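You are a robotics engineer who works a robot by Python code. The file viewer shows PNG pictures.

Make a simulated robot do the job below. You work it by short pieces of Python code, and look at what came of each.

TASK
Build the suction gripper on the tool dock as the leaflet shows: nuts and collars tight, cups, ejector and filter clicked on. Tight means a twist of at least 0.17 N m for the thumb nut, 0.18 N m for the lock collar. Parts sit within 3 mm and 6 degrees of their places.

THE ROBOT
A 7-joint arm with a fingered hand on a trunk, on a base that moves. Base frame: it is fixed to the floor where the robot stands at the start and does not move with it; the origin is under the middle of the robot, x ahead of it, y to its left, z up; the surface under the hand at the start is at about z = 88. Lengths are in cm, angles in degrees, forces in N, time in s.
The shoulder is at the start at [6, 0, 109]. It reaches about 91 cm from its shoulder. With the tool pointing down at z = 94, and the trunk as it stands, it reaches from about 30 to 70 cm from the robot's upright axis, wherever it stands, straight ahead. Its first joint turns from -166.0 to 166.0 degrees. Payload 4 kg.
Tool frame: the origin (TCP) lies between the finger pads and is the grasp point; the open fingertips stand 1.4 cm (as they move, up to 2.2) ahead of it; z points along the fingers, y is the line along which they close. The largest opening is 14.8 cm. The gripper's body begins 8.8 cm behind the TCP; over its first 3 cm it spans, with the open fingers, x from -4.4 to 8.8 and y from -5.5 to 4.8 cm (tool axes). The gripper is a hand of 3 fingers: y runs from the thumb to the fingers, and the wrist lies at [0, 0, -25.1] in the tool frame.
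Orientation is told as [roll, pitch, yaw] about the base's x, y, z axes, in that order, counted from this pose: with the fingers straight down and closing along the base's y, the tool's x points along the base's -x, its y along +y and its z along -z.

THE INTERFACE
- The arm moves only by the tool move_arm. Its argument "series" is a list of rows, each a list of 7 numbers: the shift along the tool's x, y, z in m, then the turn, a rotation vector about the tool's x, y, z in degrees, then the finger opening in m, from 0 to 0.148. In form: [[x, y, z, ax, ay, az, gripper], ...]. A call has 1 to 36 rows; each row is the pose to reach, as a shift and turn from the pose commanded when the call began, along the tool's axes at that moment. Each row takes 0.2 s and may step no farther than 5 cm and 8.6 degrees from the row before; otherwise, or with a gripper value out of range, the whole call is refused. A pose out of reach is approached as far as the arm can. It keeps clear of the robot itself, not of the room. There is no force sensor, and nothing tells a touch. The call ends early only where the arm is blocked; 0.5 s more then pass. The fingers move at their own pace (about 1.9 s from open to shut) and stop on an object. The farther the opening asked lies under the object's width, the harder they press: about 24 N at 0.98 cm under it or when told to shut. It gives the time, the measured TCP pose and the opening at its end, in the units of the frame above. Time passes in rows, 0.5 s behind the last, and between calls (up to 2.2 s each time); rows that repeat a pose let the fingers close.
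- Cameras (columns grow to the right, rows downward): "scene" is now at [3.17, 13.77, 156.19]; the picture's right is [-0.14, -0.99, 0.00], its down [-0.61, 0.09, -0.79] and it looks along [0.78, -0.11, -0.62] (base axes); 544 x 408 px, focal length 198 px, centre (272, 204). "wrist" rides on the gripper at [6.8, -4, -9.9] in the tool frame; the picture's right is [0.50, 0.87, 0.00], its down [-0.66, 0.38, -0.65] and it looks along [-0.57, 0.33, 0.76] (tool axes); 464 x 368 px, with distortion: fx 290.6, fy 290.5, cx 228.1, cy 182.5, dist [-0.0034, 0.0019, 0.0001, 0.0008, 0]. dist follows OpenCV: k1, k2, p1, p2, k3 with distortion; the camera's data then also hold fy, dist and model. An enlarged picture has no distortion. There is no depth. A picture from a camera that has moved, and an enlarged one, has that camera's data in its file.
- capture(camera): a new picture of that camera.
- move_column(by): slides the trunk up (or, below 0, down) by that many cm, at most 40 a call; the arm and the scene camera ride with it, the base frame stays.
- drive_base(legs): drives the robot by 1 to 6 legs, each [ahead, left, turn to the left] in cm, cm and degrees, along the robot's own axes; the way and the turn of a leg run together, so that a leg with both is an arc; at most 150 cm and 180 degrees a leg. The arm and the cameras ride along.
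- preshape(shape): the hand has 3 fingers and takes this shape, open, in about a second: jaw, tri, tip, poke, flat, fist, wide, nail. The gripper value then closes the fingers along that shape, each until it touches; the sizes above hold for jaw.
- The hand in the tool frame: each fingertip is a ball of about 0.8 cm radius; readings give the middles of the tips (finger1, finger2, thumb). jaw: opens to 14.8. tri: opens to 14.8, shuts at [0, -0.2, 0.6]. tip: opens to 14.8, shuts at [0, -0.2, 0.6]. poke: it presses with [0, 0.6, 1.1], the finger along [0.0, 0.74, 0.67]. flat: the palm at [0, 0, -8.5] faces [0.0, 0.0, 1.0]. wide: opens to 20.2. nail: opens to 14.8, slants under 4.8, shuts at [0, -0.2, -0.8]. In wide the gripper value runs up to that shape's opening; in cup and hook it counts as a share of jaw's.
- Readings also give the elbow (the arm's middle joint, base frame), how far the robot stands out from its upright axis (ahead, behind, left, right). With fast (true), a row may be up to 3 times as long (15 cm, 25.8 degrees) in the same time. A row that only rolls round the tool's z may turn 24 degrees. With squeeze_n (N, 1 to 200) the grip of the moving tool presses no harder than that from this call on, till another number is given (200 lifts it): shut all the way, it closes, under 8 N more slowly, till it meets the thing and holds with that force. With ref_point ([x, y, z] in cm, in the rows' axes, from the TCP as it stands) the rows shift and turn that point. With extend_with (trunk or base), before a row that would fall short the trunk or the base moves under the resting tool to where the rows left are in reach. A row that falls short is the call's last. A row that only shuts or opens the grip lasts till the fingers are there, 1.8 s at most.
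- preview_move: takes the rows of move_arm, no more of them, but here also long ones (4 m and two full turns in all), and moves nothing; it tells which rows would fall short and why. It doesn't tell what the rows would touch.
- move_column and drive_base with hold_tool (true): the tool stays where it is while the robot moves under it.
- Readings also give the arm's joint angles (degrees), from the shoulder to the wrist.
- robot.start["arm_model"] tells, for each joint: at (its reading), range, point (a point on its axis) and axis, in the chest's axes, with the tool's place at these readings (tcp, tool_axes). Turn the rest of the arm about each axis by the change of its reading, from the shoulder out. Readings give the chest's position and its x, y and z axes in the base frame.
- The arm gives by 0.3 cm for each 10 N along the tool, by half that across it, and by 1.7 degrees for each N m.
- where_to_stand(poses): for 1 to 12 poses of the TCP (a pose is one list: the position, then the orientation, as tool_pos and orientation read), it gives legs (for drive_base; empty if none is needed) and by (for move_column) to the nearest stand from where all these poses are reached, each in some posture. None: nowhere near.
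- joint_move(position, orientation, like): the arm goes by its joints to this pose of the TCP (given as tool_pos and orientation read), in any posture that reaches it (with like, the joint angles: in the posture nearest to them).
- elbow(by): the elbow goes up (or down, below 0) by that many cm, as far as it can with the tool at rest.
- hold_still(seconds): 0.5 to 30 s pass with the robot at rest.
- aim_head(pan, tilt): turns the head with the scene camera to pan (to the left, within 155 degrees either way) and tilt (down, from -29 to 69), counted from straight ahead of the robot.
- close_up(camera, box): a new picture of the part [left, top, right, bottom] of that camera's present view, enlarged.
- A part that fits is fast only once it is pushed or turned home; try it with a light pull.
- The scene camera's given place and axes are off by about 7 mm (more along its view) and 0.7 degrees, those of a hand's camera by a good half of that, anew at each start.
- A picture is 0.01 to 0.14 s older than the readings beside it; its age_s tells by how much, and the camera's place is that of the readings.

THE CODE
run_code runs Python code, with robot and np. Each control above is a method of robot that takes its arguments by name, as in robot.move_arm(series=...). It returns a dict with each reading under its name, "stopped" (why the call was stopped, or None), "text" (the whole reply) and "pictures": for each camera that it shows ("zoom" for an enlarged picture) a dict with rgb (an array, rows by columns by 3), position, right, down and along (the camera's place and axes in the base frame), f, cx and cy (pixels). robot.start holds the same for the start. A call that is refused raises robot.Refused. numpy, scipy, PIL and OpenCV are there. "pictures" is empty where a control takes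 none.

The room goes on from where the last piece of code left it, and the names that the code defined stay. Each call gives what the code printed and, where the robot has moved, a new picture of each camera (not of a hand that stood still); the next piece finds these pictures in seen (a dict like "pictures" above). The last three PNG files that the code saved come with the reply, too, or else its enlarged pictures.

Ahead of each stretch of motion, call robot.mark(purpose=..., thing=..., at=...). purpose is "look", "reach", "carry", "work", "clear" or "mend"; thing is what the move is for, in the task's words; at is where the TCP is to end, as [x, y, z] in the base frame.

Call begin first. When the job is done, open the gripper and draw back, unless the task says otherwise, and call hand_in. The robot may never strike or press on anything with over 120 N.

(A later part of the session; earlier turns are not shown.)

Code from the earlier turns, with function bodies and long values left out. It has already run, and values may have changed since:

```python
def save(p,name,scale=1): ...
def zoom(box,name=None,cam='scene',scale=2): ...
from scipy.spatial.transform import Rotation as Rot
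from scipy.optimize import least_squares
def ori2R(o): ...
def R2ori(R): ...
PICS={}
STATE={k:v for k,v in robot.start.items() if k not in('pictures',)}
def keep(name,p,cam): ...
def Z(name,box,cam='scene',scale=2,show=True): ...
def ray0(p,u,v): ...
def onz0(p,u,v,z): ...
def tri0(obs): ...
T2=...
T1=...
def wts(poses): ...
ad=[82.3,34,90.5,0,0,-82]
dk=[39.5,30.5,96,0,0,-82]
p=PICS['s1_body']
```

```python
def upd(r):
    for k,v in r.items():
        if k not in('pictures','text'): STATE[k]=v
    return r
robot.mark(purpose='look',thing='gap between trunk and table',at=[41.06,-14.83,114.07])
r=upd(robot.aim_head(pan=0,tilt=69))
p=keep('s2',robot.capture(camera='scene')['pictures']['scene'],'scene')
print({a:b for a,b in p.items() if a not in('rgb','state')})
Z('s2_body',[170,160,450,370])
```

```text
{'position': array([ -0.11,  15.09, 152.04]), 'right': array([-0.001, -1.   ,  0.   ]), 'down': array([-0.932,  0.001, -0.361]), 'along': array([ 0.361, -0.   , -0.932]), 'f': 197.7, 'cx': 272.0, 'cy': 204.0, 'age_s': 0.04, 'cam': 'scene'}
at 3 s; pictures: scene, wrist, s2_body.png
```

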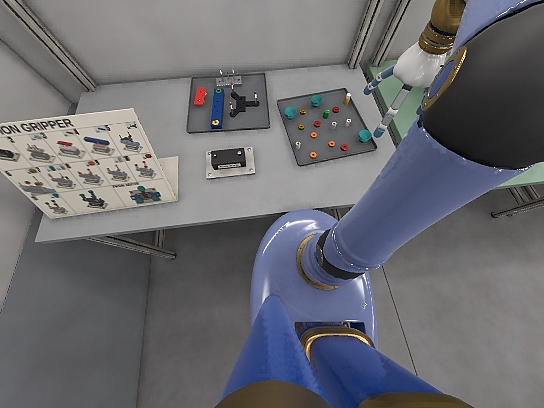

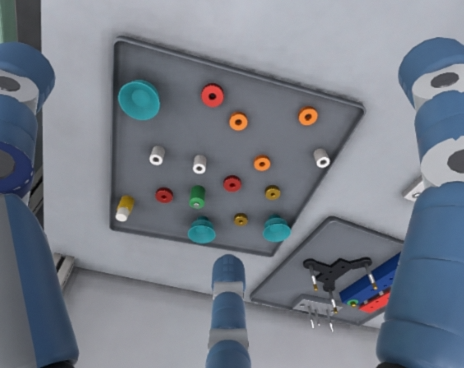

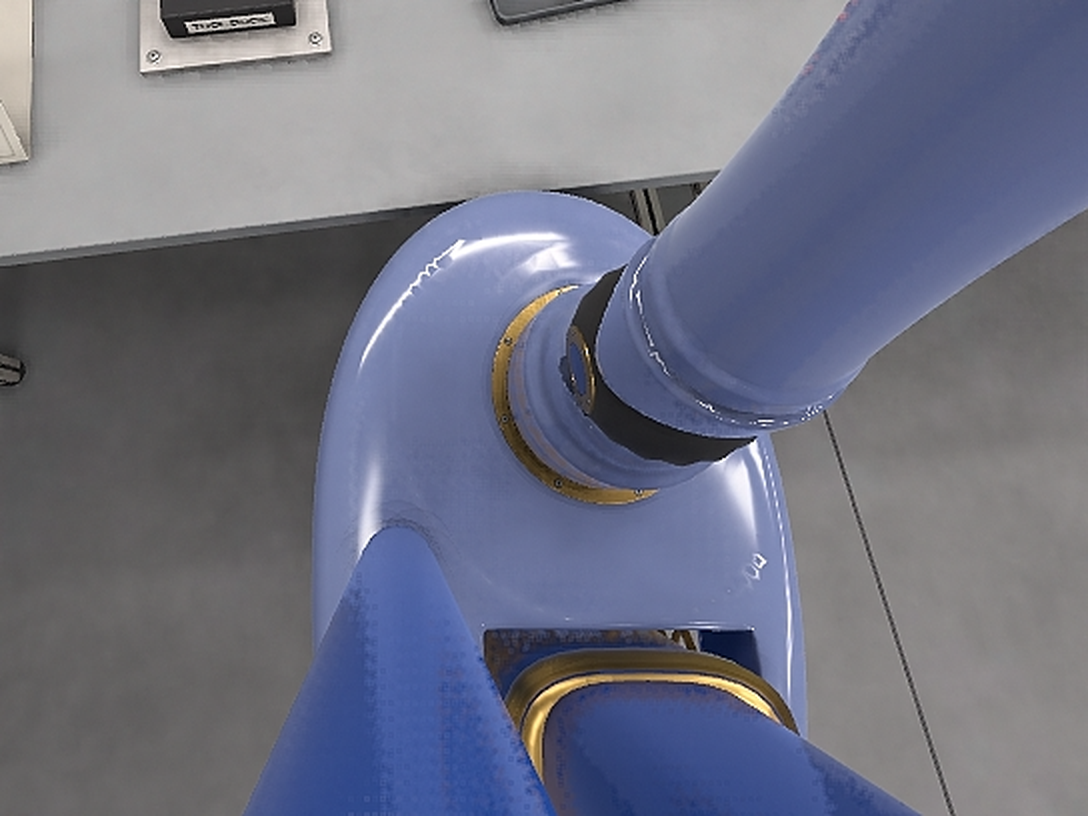

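```python
Z('s2_slot',[330,310,380,348]); Z('s2_slot2',[285,305,345,350]); Z('s2_nose',[255,190,350,262])
```

```text
at 3 s; pictures: s2_slot.png, s2_slot2.png, s2_nose.png
```

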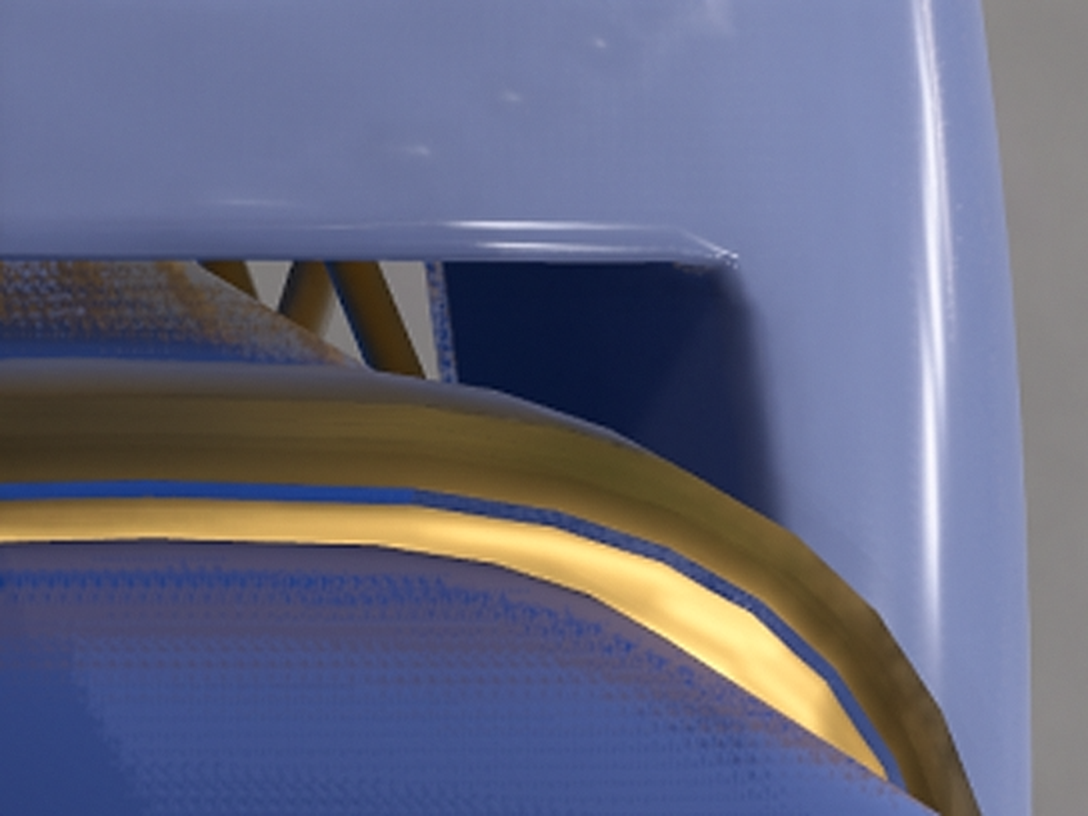

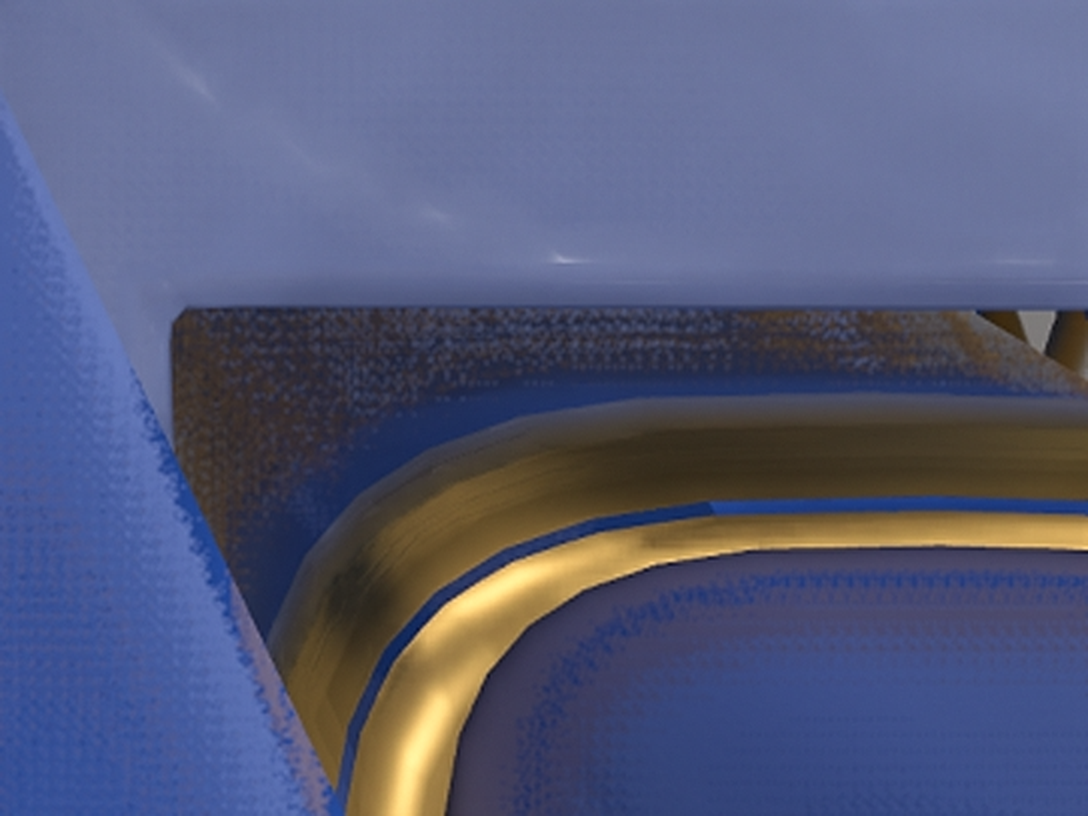

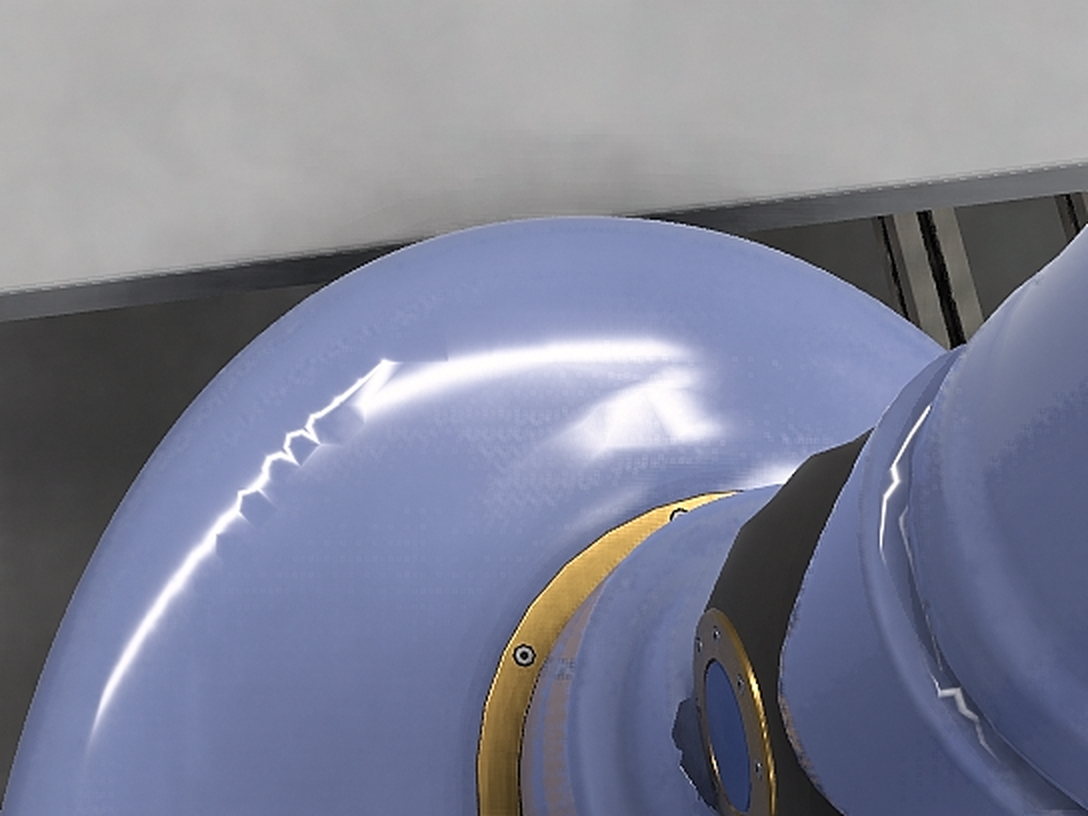

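```python
p=PICS['s2_slot']; q=PICS['s2_slot2']; b=PICS['s2_body']
for z in (88,90,92,93):
    P=np.array([onz0(b,u/2,v/2,z) for u,v in [(492,385),(500,335),(530,303),(570,286),(505,445),(545,485),(600,502),(650,496)]])
    f=least_squares(lambda c:np.linalg.norm(P[:,:2]-c[:2],axis=1)-c[2],[6,0,8]); print(z,f.x)
    a=onz0(p,738/2,262/2,z); l=onz0(q,172/2,330/2,z)
    o,d=ray0(p,428/2,265/2); t=(a[1]-o[1])/d[1]
    print('  slot R',a,'L',l,'bottom',o+t*d)
    print('  outline',[onz0(b,u/2,v/2,z)[:2].round(1).tolist() for u,v in [(313,540),(330,385),(380,275),(450,208),(530,190),(600,205),(650,235),(790,520),(805,700)]])
print([onz0(b,u/2,v/2,88.5).round(1).tolist() for u,v in [(0,255),(400,208),(720,170)]])
```

```text
88 [ 5.871 -1.006  8.541]
  slot R [-11.076 -10.863  88.   ] L [-11.301   8.766  88.   ] bottom [-13.156 -10.863  76.064]
  outline [[-5.1, 21.4], [6.2, 20.4], [15.2, 16.5], [21.2, 10.4], [22.9, 3.2], [21.5, -2.8], [18.7, -6.9], [-3.8, -14.8], [-15.4, -13.7]]
90 [ 5.684 -0.504  8.274]
  slot R [-10.733 -10.053  90.   ] L [-10.952   8.964  90.   ] bottom [-12.749 -10.053  78.437]
  outline [[-5.0, 21.2], [6.0, 20.3], [14.8, 16.4], [20.6, 10.5], [22.2, 3.6], [20.8, -2.3], [18.2, -6.2], [-3.7, -13.9], [-14.9, -12.8]]
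92 [ 5.498 -0.001  8.007]
  slot R [-10.391  -9.242  92.   ] L [-10.602   9.161  92.   ] bottom [-12.341  -9.242  80.81 ]
  outline [[-4.8, 21.0], [5.8, 20.1], [14.3, 16.4], [19.9, 10.7], [21.5, 4.0], [20.1, -1.7], [17.6, -5.5], [-3.5, -13.0], [-14.4, -11.9]]
93 [5.404 0.25  7.874]
  slot R [-10.22   -8.837  93.   ] L [-10.427   9.26   93.   ] bottom [-12.137  -8.837  81.996]
  outline [[-4.7, 20.9], [5.7, 20.0], [14.0, 16.4], [19.6, 10.7], [21.1, 4.2], [19.8, -1.4], [17.3, -5.2], [-3.5, -12.5], [-14.2, -11.5]]
[[16.9, 48.8, 88.5], [21.1, 14.8, 88.5], [24.6, -13.7, 88.5]]
at 3 s; pictures: none, as the robot has not moved
```

```python
for z in (75,60,50,40,30,20,150,160):
    print(z,wts([[-20,-55,z,0,0,0]]).replace('\n',' '))
s2=PICS['s2']
Z('s2_legL',[80,215,200,275]); Z('s2_legR',[315,190,375,235])
print(onz0(PICS['s1'],201,296,0), onz0(s2,172,256,0))
r=robot.preview_move(series=[[-0.2,0.3,0.1,0,0,0,0.06],[-0.4,0.48,0.2,0,0,0,0.06]]); print(r['text'])
```

```text
75 legs: [[-7.5, -7.5, 0.0]] by: 0.0
60 legs: [[-7.5, -7.5, 0.0]] by: -10.0
50 legs: [[-7.5, -7.5, 0.0]] by: -20.0
40 legs: [[-7.5, -7.5, 0.0]] by: -30.0
30 legs: [[-7.5, -7.5, 0.0]] by: -40.0
20 legs: [[-7.5, -7.5, 0.0]] by: -50.0
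150 legs: None by: None
160 legs: None by: None
[16.373 88.747  0.   ] [17.131 89.928  0.   ]
would fall short: row 2 (row 2: the arm is stretched; short by 20.4 cm and 0.0 degrees; no clear posture reaches the last pose from here; it does with the base 30.0 cm ahead and 0.0 to the left; with extend_with the robot looks for a place from which the rows are in reach)
fingertips at the last pose, as now bent (base frame): [[74.0, 37.3, 93.5], [88.2, 37.3, 93.5], [81.1, 25.0, 93.5]]
at 3 s; pictures: scene, wrist, s2_legL.png, s2_legR.png
```

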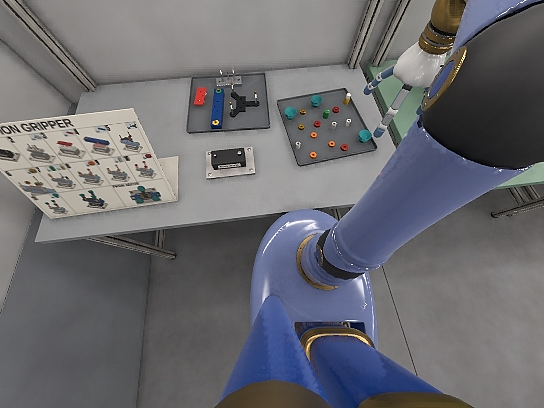

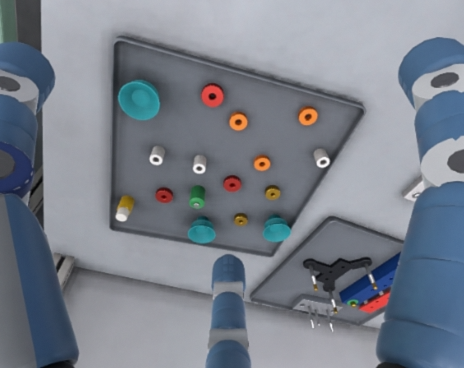

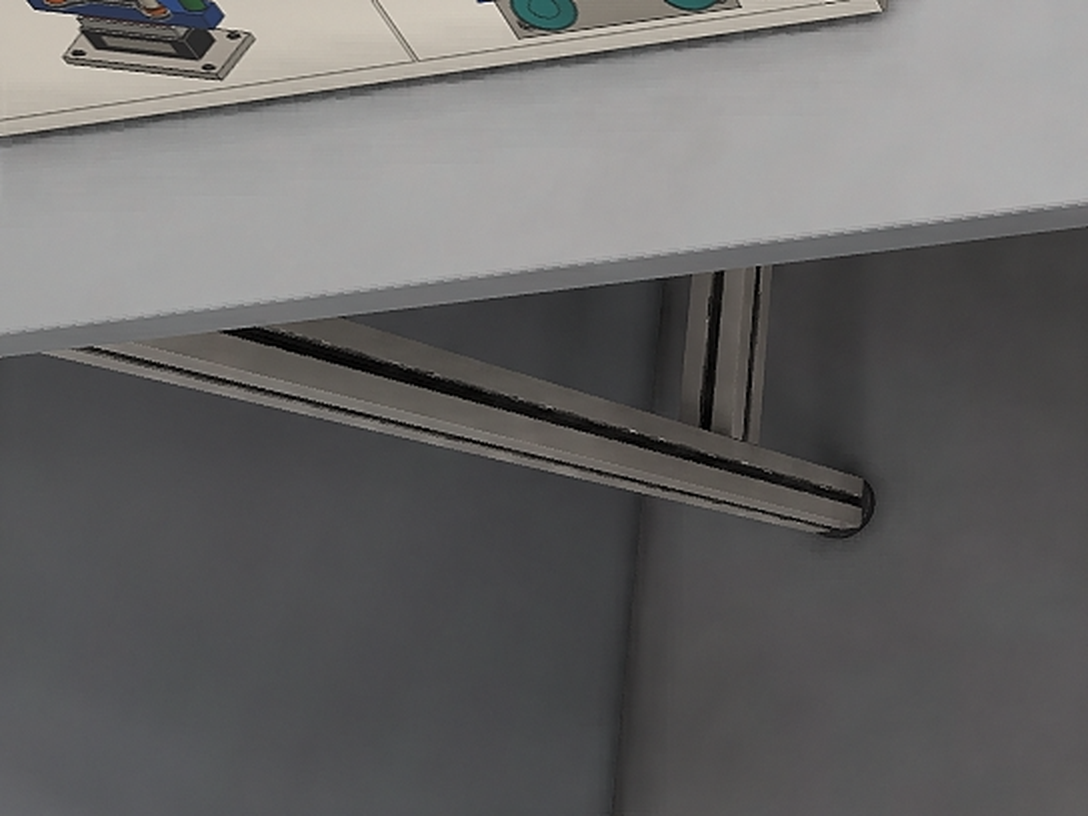

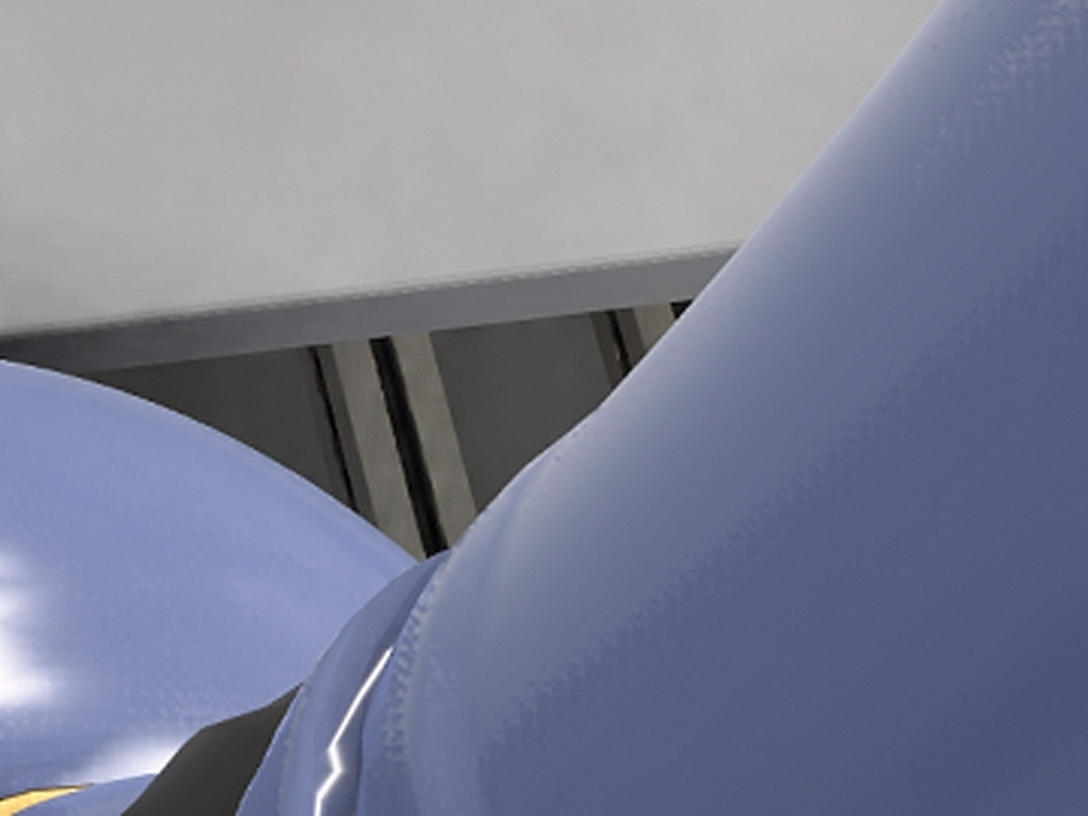

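```python
robot.mark(purpose='reach',thing='adapter plate',at=[41.06,-14.83,120.4])
r=upd(robot.move_column(by=6.4)); print(r['text'])
for x in (62,68,73,80):
    print(x,wts([[x,0,94,0,0,0]]).replace('\n',' '))
print(wts([ad])); print(wts([[66,37,92,0,0,0]]))
keep('s3',robot.capture(camera='scene')['pictures']['scene'],'scene')
Z('s3_nose',[255,190,350,262])
```

```text
time: 4.1
tool_pos: [40.98, -14.81, 120.52]
orientation: [0.0, 0.0, 0.1]
opening: 14.77
shape: jaw
fingertips: [[7.17, 4.21, 0.59], [-7.09, 4.06, 0.58], [-0.09, -8.22, 0.57]]
joint angles: [-7.4, 4.1, -32.0, 98.6, 2.2, 77.9, -115.1]
elbow: [11.65, -0.91, 148.48]
trunk travel left (down, up): [-58.9, 0.1]
robot x, y, heading: [0.33, -0.04, 0.3]
stands out: [49.4, 28.5, 32.9, 26.1]
chest position: [-0.0, -0.03, 115.41]
chest axes: [[1.0, 0.0, 0.0], [0.0, 1.0, -0.0001], [0.0, 0.0001, 1.0]]
head pan, tilt: [-0.1, 68.8]
62 legs: [[7.5, 0.0, 0.0]] by: 0.0
68 legs: [[15.0, 0.0, 0.0]] by: 0.0
73 legs: [[15.0, 0.0, 0.0]] by: 0.0
80 legs: [[22.5, 0.0, 0.0]] by: -20.0
legs: [[22.5, 30.0, 0.0], [0.0, 0.0, 15.0]]
by: -20.0
legs: [[15.0, 15.0, 0.0]]
by: 0.0
at 4 s; pictures: scene, wrist, s3_nose.png
```

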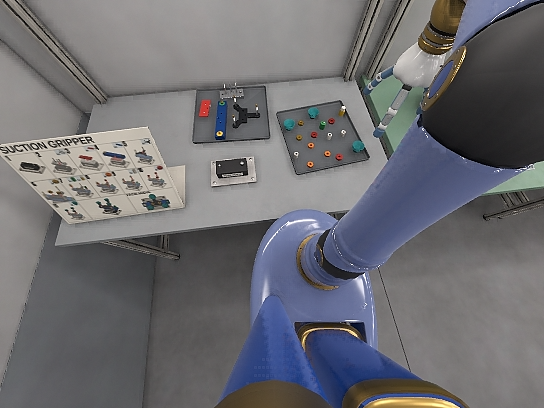

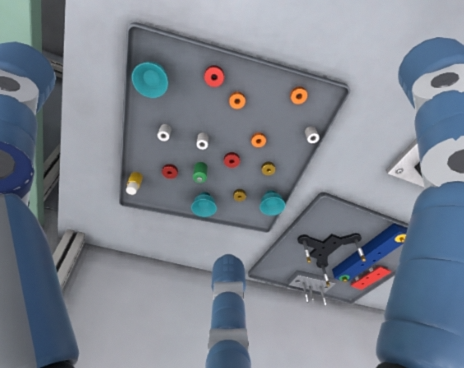

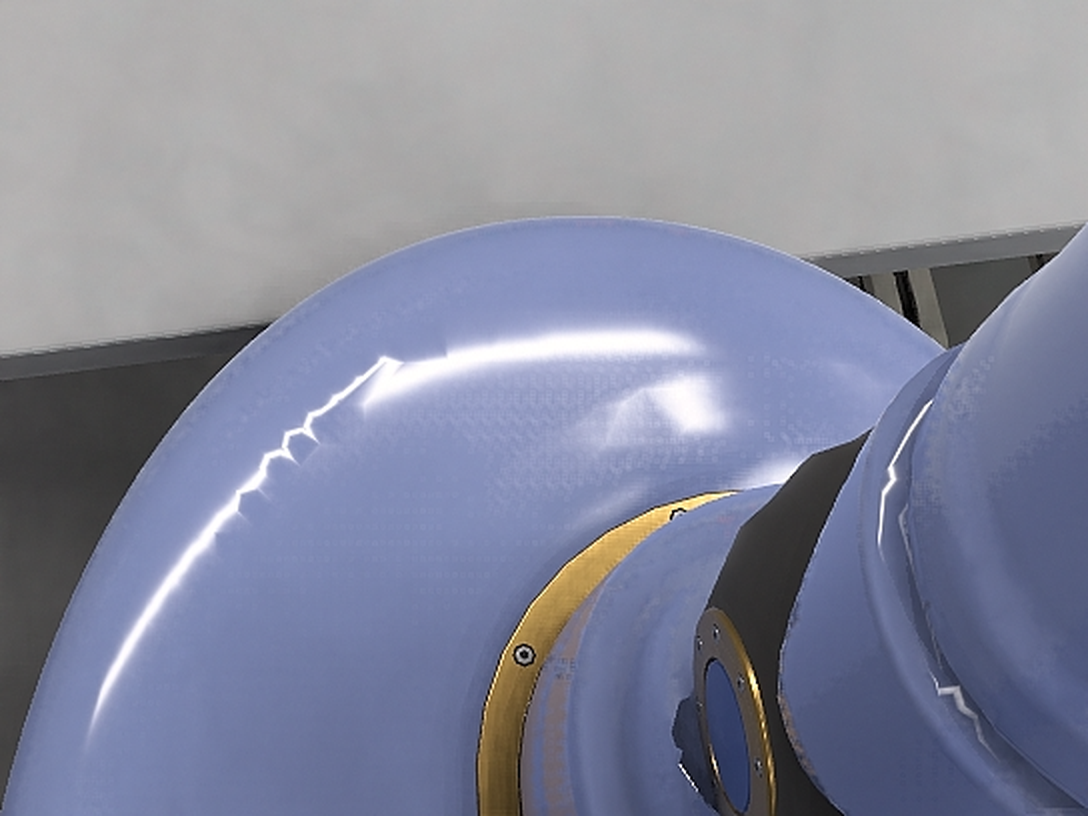

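```python
AM=robot.start['arm_model']
q0=np.array(AM['at']); PT=np.array(AM['point']); AX=np.array(AM['axis']); AX/=np.linalg.norm(AX,axis=1)[:,None]
TCP0=np.array(AM['tcp']); RT0=np.array(AM['tool_axes']).T
def fk(q):
    R=np.eye(3);t=np.zeros(3);pts=[]
    for i in range(7):
        pts.append(R@PT[i]+t)
        Ri=Rot.from_rotvec(AX[i]*np.radians(q[i]-q0[i])).as_matrix()
        t=t+R@(PT[i]-Ri@PT[i]); R=R@Ri
    return R@TCP0+t,R@RT0,np.array(pts)
LIM=np.array(AM['range'])
def ik(P,R,chest,head=0,qs=None):
    Rb=Rot.from_euler('z',head,degrees=True).as_matrix()
    Pl=Rb.T@(np.array(P)-chest); Rl=Rb.T@R
    qs=np.array([-20,30,0,70,0,80,0.]) if qs is None else np.array(qs,float)
    def res(q):
        p,r,_=fk(q); return np.r_[p-Pl,30*Rot.from_matrix(r@Rl.T).as_rotvec(),0.002*q[2]]
    s=least_squares(res,np.clip(qs,LIM[:,0]+.1,LIM[:,1]-.1),bounds=(LIM[:,0],LIM[:,1]))
    return s.x.round(1),round(float(np.linalg.norm(s.fun[:6])),2)
ch=np.array([15.2,9.5,115.4])
for nm,P,o in [('ad',[83.2,34.1,90.5],[0,0,-82]),('ad5',[83.1,34.1,90.5],[0,-4,-82]),('ad98',[81.4,33.9,90.5],[0,0,98]),('gask',[73.4,45.4,91],[0,0,0]),('dock',[40.7,30.8,95],[0,0,-82]),('dock',[40.7,30.8,108],[0,0,98])]:
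    R=Rot.from_euler('y',o[1],degrees=True).as_matrix()@ori2R([0,0,o[2]])
    print(nm,ik(P,R,ch,qs=[-20,30,0,70,0,80,-70-o[2]]))
for s in ([0,0,0],[0,0,0],[1,0,0],[0,1,0],[0,0,1]):
    print(robot.preview_move(series=[s+[0,0,0,0.148]])['text'].split('\n')[-1])
Z('s3_tray1',[188,78,278,146],show=False);Z('s3_tray2',[272,98,374,178],show=False);Z('s3_dock',[204,148,264,193],show=False)
keep('w3',robot.capture(camera='wrist')['pictures']['wrist'],'wrist')
Z('w3_tray2',[110,20,360,235],'wrist',show=False); Z('w3_tray1',[275,205,415,315],'wrist',show=False)
for n in ('s3_tray1','s3_tray2','w3_tray1'): save(PICS[n],n+'.png',2)
```

```text
ad (array([-21.7,  83.7,  -0.5,  12.6,   0.5,  83.4,  13.6]), 0.23)
ad5 (array([-22.2,  72.1,  -0. ,  36.4,  -1.6,  67.8,  14.8]), 0.0)
ad98 (array([ -22.1,   71.9,    0. ,   36.6,   -0. ,   71.5, -165.9]), 0.0)
gask (array([-34.5,  66.2,   0. ,  47.5,  -0. ,  66.4, -55.5]), 0.0)
dock (array([-47.5,  13.1,   0. , 140.4,  -0. ,  26.5,  39.5]), 0.0)
dock (array([ -47.5,   -5.1,    0. ,  131.4,   -0. ,   53.7, -140.5]), 0.0)
fingertips at the last pose, as now bent (base frame): [[34.0, -10.7, 119.9], [48.2, -10.7, 119.9], [41.1, -23.0, 119.9]]
fingertips at the last pose, as now bent (base frame): [[34.0, -10.7, 119.9], [48.2, -10.7, 119.9], [41.1, -23.0, 119.9]]
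fingertips at the last pose, as now bent (base frame): [[-66.0, -10.8, 119.9], [-51.8, -10.8, 119.9], [-58.9, -23.1, 119.9]]
fingertips at the last pose, as now bent (base frame): [[33.9, 89.3, 119.9], [48.1, 89.3, 119.9], [41.0, 77.0, 119.9]]
fingertips at the last pose, as now bent (base frame): [[34.0, -10.8, 19.9], [48.2, -10.8, 19.9], [41.1, -23.1, 19.9]]
at 4 s; pictures: scene, wrist, s3_tray1.png, s3_tray2.png, w3_tray1.png
```

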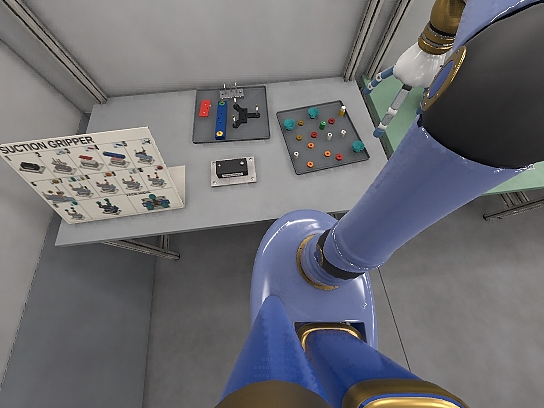

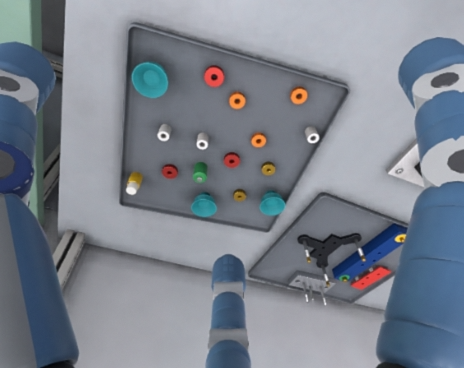

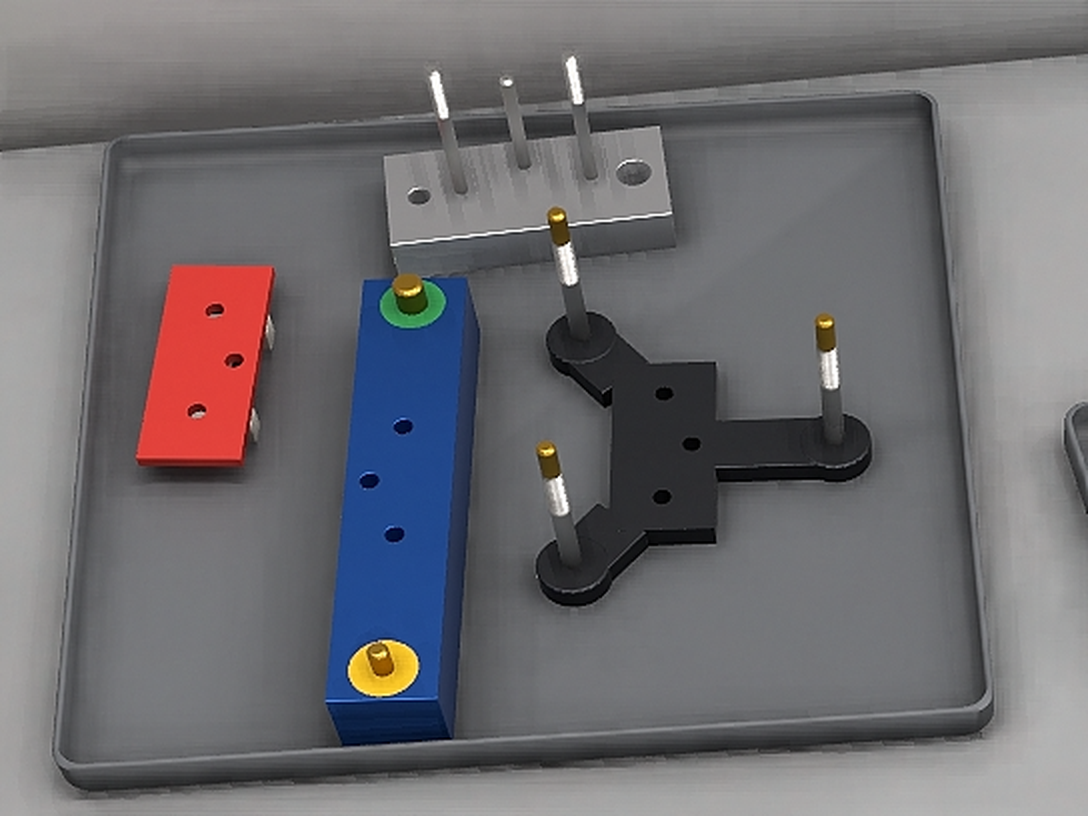

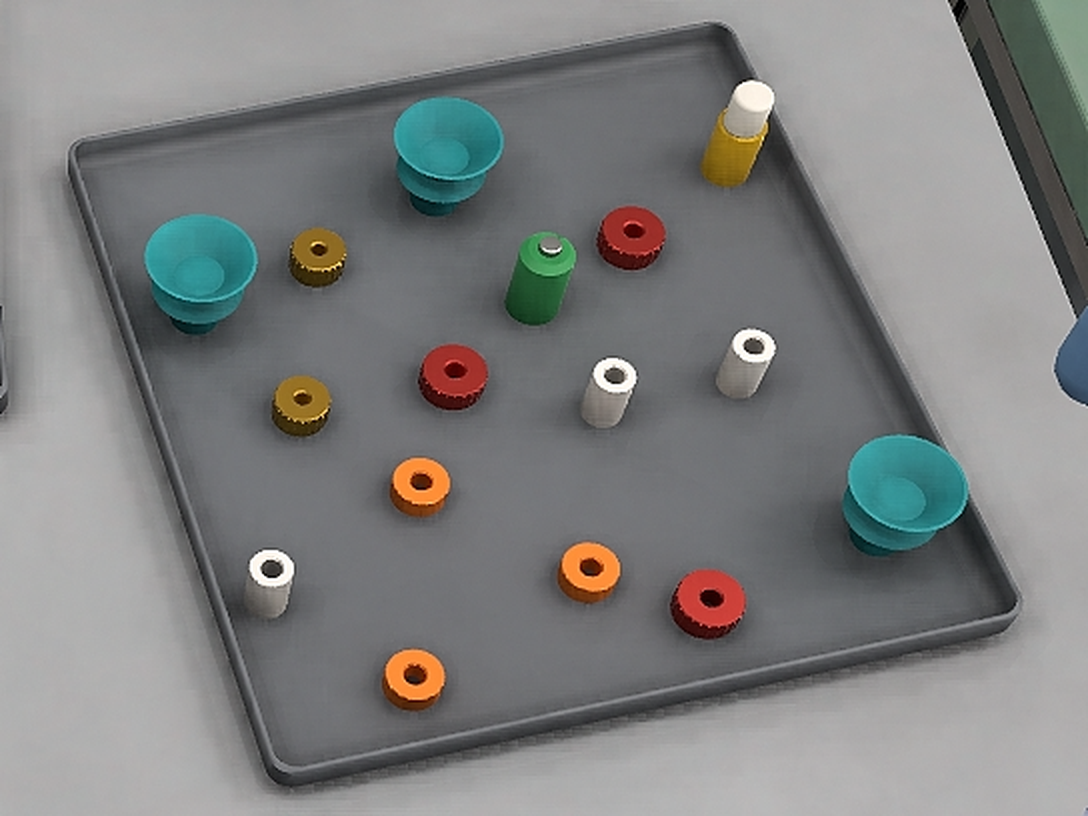

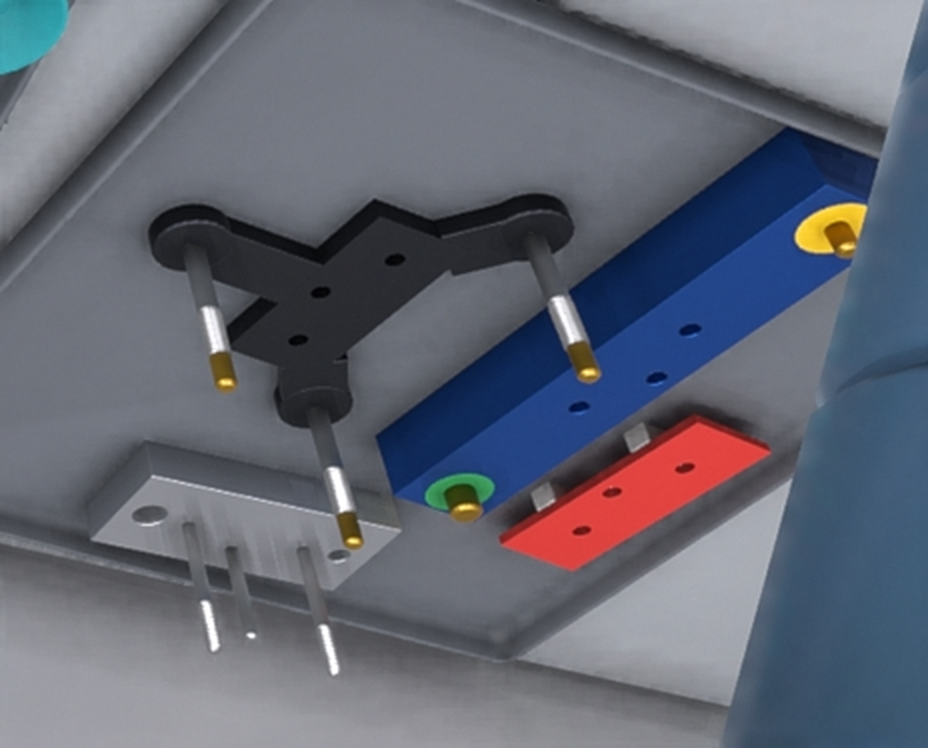

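```python
from scipy.spatial.transform import Slerp
CMD=dict(P=np.array([41.0,-14.8,120.5]),R=ori2R([0,0,0.04]),g=14.8)
def Rz(a): return Rot.from_euler('z',a,degrees=True).as_matrix()
def Ryaw(a): return ori2R([0,0,a])
def rows_from(poses):
    P0,Rc=CMD['P'],CMD['R']; out=[]; prev=np.zeros(3)
    for P,R,g in poses:
        rv=Rot.from_matrix(Rc.T@R).as_rotvec(degrees=True)
        a=np.linalg.norm(rv)
        if a>1e-6:
            c=[rv/a*(a+360*k) for k in(-1,0,1)]; rv=min(c,key=lambda v:np.linalg.norm(v-prev))
        prev=rv
        out.append([*map(float,Rc.T@(np.array(P)-P0)/100),*map(float,rv),float(np.clip(g,0,14.8))/100])
    return out
def path(pts,R1=None,g1=None,v=4.0,w=8.0,rad=4.0,rspan=(0,1),gspan=(0,1),dyaw=None,nmin=2,start=None):
    """rounded polyline from the commanded pose through pts; smooth speed; turn and fingers on the way"""
    P0,Ra,g0=(CMD['P'],CMD['R'],CMD['g']) if start is None else start
    R1=Ra if R1 is None else R1; g1=g0 if g1 is None else g1
    W=[np.array(P0,float)]+[np.array(p,float) for p in pts]; D=[W[0]]
    for i in range(1,len(W)-1):
        a,b=W[i]-W[i-1],W[i+1]-W[i]; la,lb=np.linalg.norm(a),np.linalg.norm(b)
        ra=rad[i-1] if hasattr(rad,'__len__') else rad
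        r_=min(ra,la*(0.9 if i==1 else .5),lb*(0.9 if i==len(W)-2 else .5))
        A,B=W[i]-a/max(la,1e-9)*r_,W[i]+b/max(lb,1e-9)*r_
        for t in np.linspace(0,1,12): D.append((1-t)**2*A+2*t*(1-t)*W[i]+t*t*B)
    D.append(W[-1]); D=np.array(D); s=np.r_[0,np.cumsum(np.linalg.norm(np.diff(D,axis=0),axis=1)+1e-9)]
    if dyaw is None: dyaw=0.
    rv=Rot.from_matrix((Rz(dyaw)@Ra).T@R1).as_rotvec()
    for n in range(nmin,120):
        t=np.arange(1,n+1)/n; e=min(0.45,3.0/n)
        u=np.where(t<e,t*t/(2*e),np.where(t>1-e,1-e-(1-t)**2/(2*e),t-e/2))/(1-e)
        Ps=np.stack([np.interp(u*s[-1],s,D[:,k]) for k in range(3)],1)
        ur=np.clip((u-rspan[0])/(rspan[1]-rspan[0]),0,1); ug=np.clip((u-gspan[0])/(gspan[1]-gspan[0]),0,1)
        Rs=[Rz(dyaw*x)@Ra@Rot.from_rotvec(rv*x).as_matrix() for x in ur]
        st=np.linalg.norm(np.diff(np.vstack([P0,Ps]),axis=0),axis=1).max()
        an=max(np.degrees(Rot.from_matrix(a.T@b).magnitude()) for a,b in zip([Ra]+Rs[:-1],Rs))
        if st<=v and an<=w: break
    return [(Ps[i],Rs[i],g0+(g1-g0)*ug[i]) for i in range(n)]
LOG=[]
def go(poses,quiet=False,**kw):
    while poses:
        chunk,poses=poses[:36],poses[36:]
        r=upd(robot.move_arm(series=rows_from(chunk),**kw))
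        CMD['P'],CMD['R'],CMD['g']=np.array(chunk[-1][0],float),chunk[-1][1],chunk[-1][2]
        LOG.append((dict(CMD),dict(STATE)))
        if r['stopped']: print('STOPPED',r['text']); break
    if not quiet: rep()
    return r
def rep():
    s=STATE; print('t',s['time'],'pos',s['tool_pos'],'err',(np.array(s['tool_pos'])-CMD['P']).round(2),'ori',s['orientation'],'cmd',R2ori(CMD['R']).round(2),'open',s['opening'],'\n  tips',s['fingertips'],'q',s['joint angles'],'chest',s['chest position'])
def pv(poses):
    rows=rows_from(poses); 
    if len(rows)>36: rows=rows[::2][:-1]+[rows[-1]]
    t=robot.preview_move(series=rows)['text']; print(len(poses),'rows;',t); return t
ps=path([[55,21,110]],Ryaw(-82),8.2)
pv(ps)
robot.mark(purpose='reach',thing='adapter plate',at=[55,21,110])
r=go(ps); print(r['text'])
```

```text
14 rows; every row is in reach
fingertips at the last pose, as now bent (base frame): [[58.2, 28.6, 109.4], [60.1, 14.5, 109.4], [47.0, 19.8, 109.4]]
t 7.4 pos [55.1, 20.91, 109.93] err [ 0.1  -0.09 -0.07] ori [0.0, -0.1, -82.2] cmd [  0.   0. -82.] open 7.64 
  tips [[3.77, 2.19, 0.58], [-3.81, 2.29, 0.59], [-0.01, -4.85, 0.56]] q [-37.8, 35.0, -23.4, 74.7, 13.6, 73.2, 6.5] chest [-0.0, -0.03, 115.36]
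time: 7.4
tool_pos: [55.1, 20.91, 109.93]
orientation: [0.0, -0.1, -82.2]
opening: 7.64
shape: jaw
fingertips: [[3.77, 2.19, 0.58], [-3.81, 2.29, 0.59], [-0.01, -4.85, 0.56]]
joint angles: [-37.8, 35.0, -23.4, 74.7, 13.6, 73.2, 6.5]
elbow: [24.31, 12.29, 141.02]
joints allow a turn about the tool's z of: [190.0, -200.0]
trunk travel left (down, up): [-58.9, 0.1]
robot x, y, heading: [0.33, -0.04, 0.3]
stands out: [60.5, 28.5, 32.9, 26.1]
chest position: [-0.0, -0.03, 115.36]
chest axes: [[1.0, 0.0, -0.0001], [0.0, 1.0, -0.0001], [0.0001, 0.0001, 1.0]]
head pan, tilt: [-0.1, 68.8]
at 7 s; pictures: scene, wrist
```

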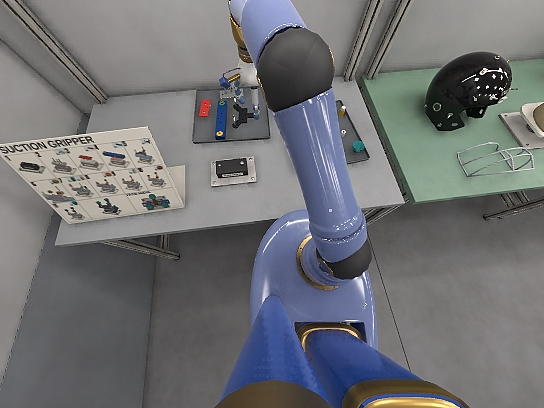

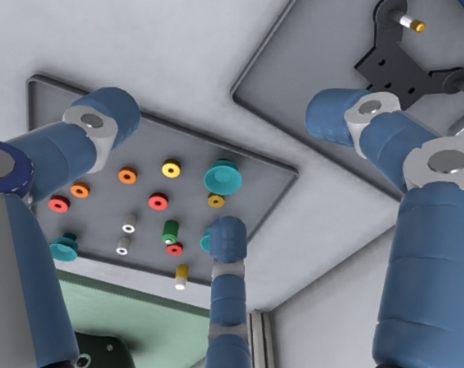

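```python
keep('w4',seen['wrist'],'wrist'); keep('s4',seen['scene'],'scene')
print({a:b for a,b in seen['wrist'].items() if a!='rgb'})
Z('s4_hand',[195,30,315,125]); Z('w4_tray2',[35,140,255,300],'wrist'); Z('w4_sp',[330,0,464,110],'wrist')
```

```text
{'position': array([ 50.18,  27.24, 119.88]), 'right': array([ 0.791,  0.612, -0.003]), 'down': array([ 0.465, -0.597,  0.654]), 'along': array([ 0.399, -0.518, -0.757]), 'f': 290.6, 'cx': 228.1, 'cy': 182.5, 'fy': 290.5, 'dist': array([-0.003,  0.002,  0.   ,  0.001,  0.   ]), 'model': 'radial', 'age_s': 0.03}
at 7 s; pictures: s4_hand.png, w4_tray2.png, w4_sp.png
```

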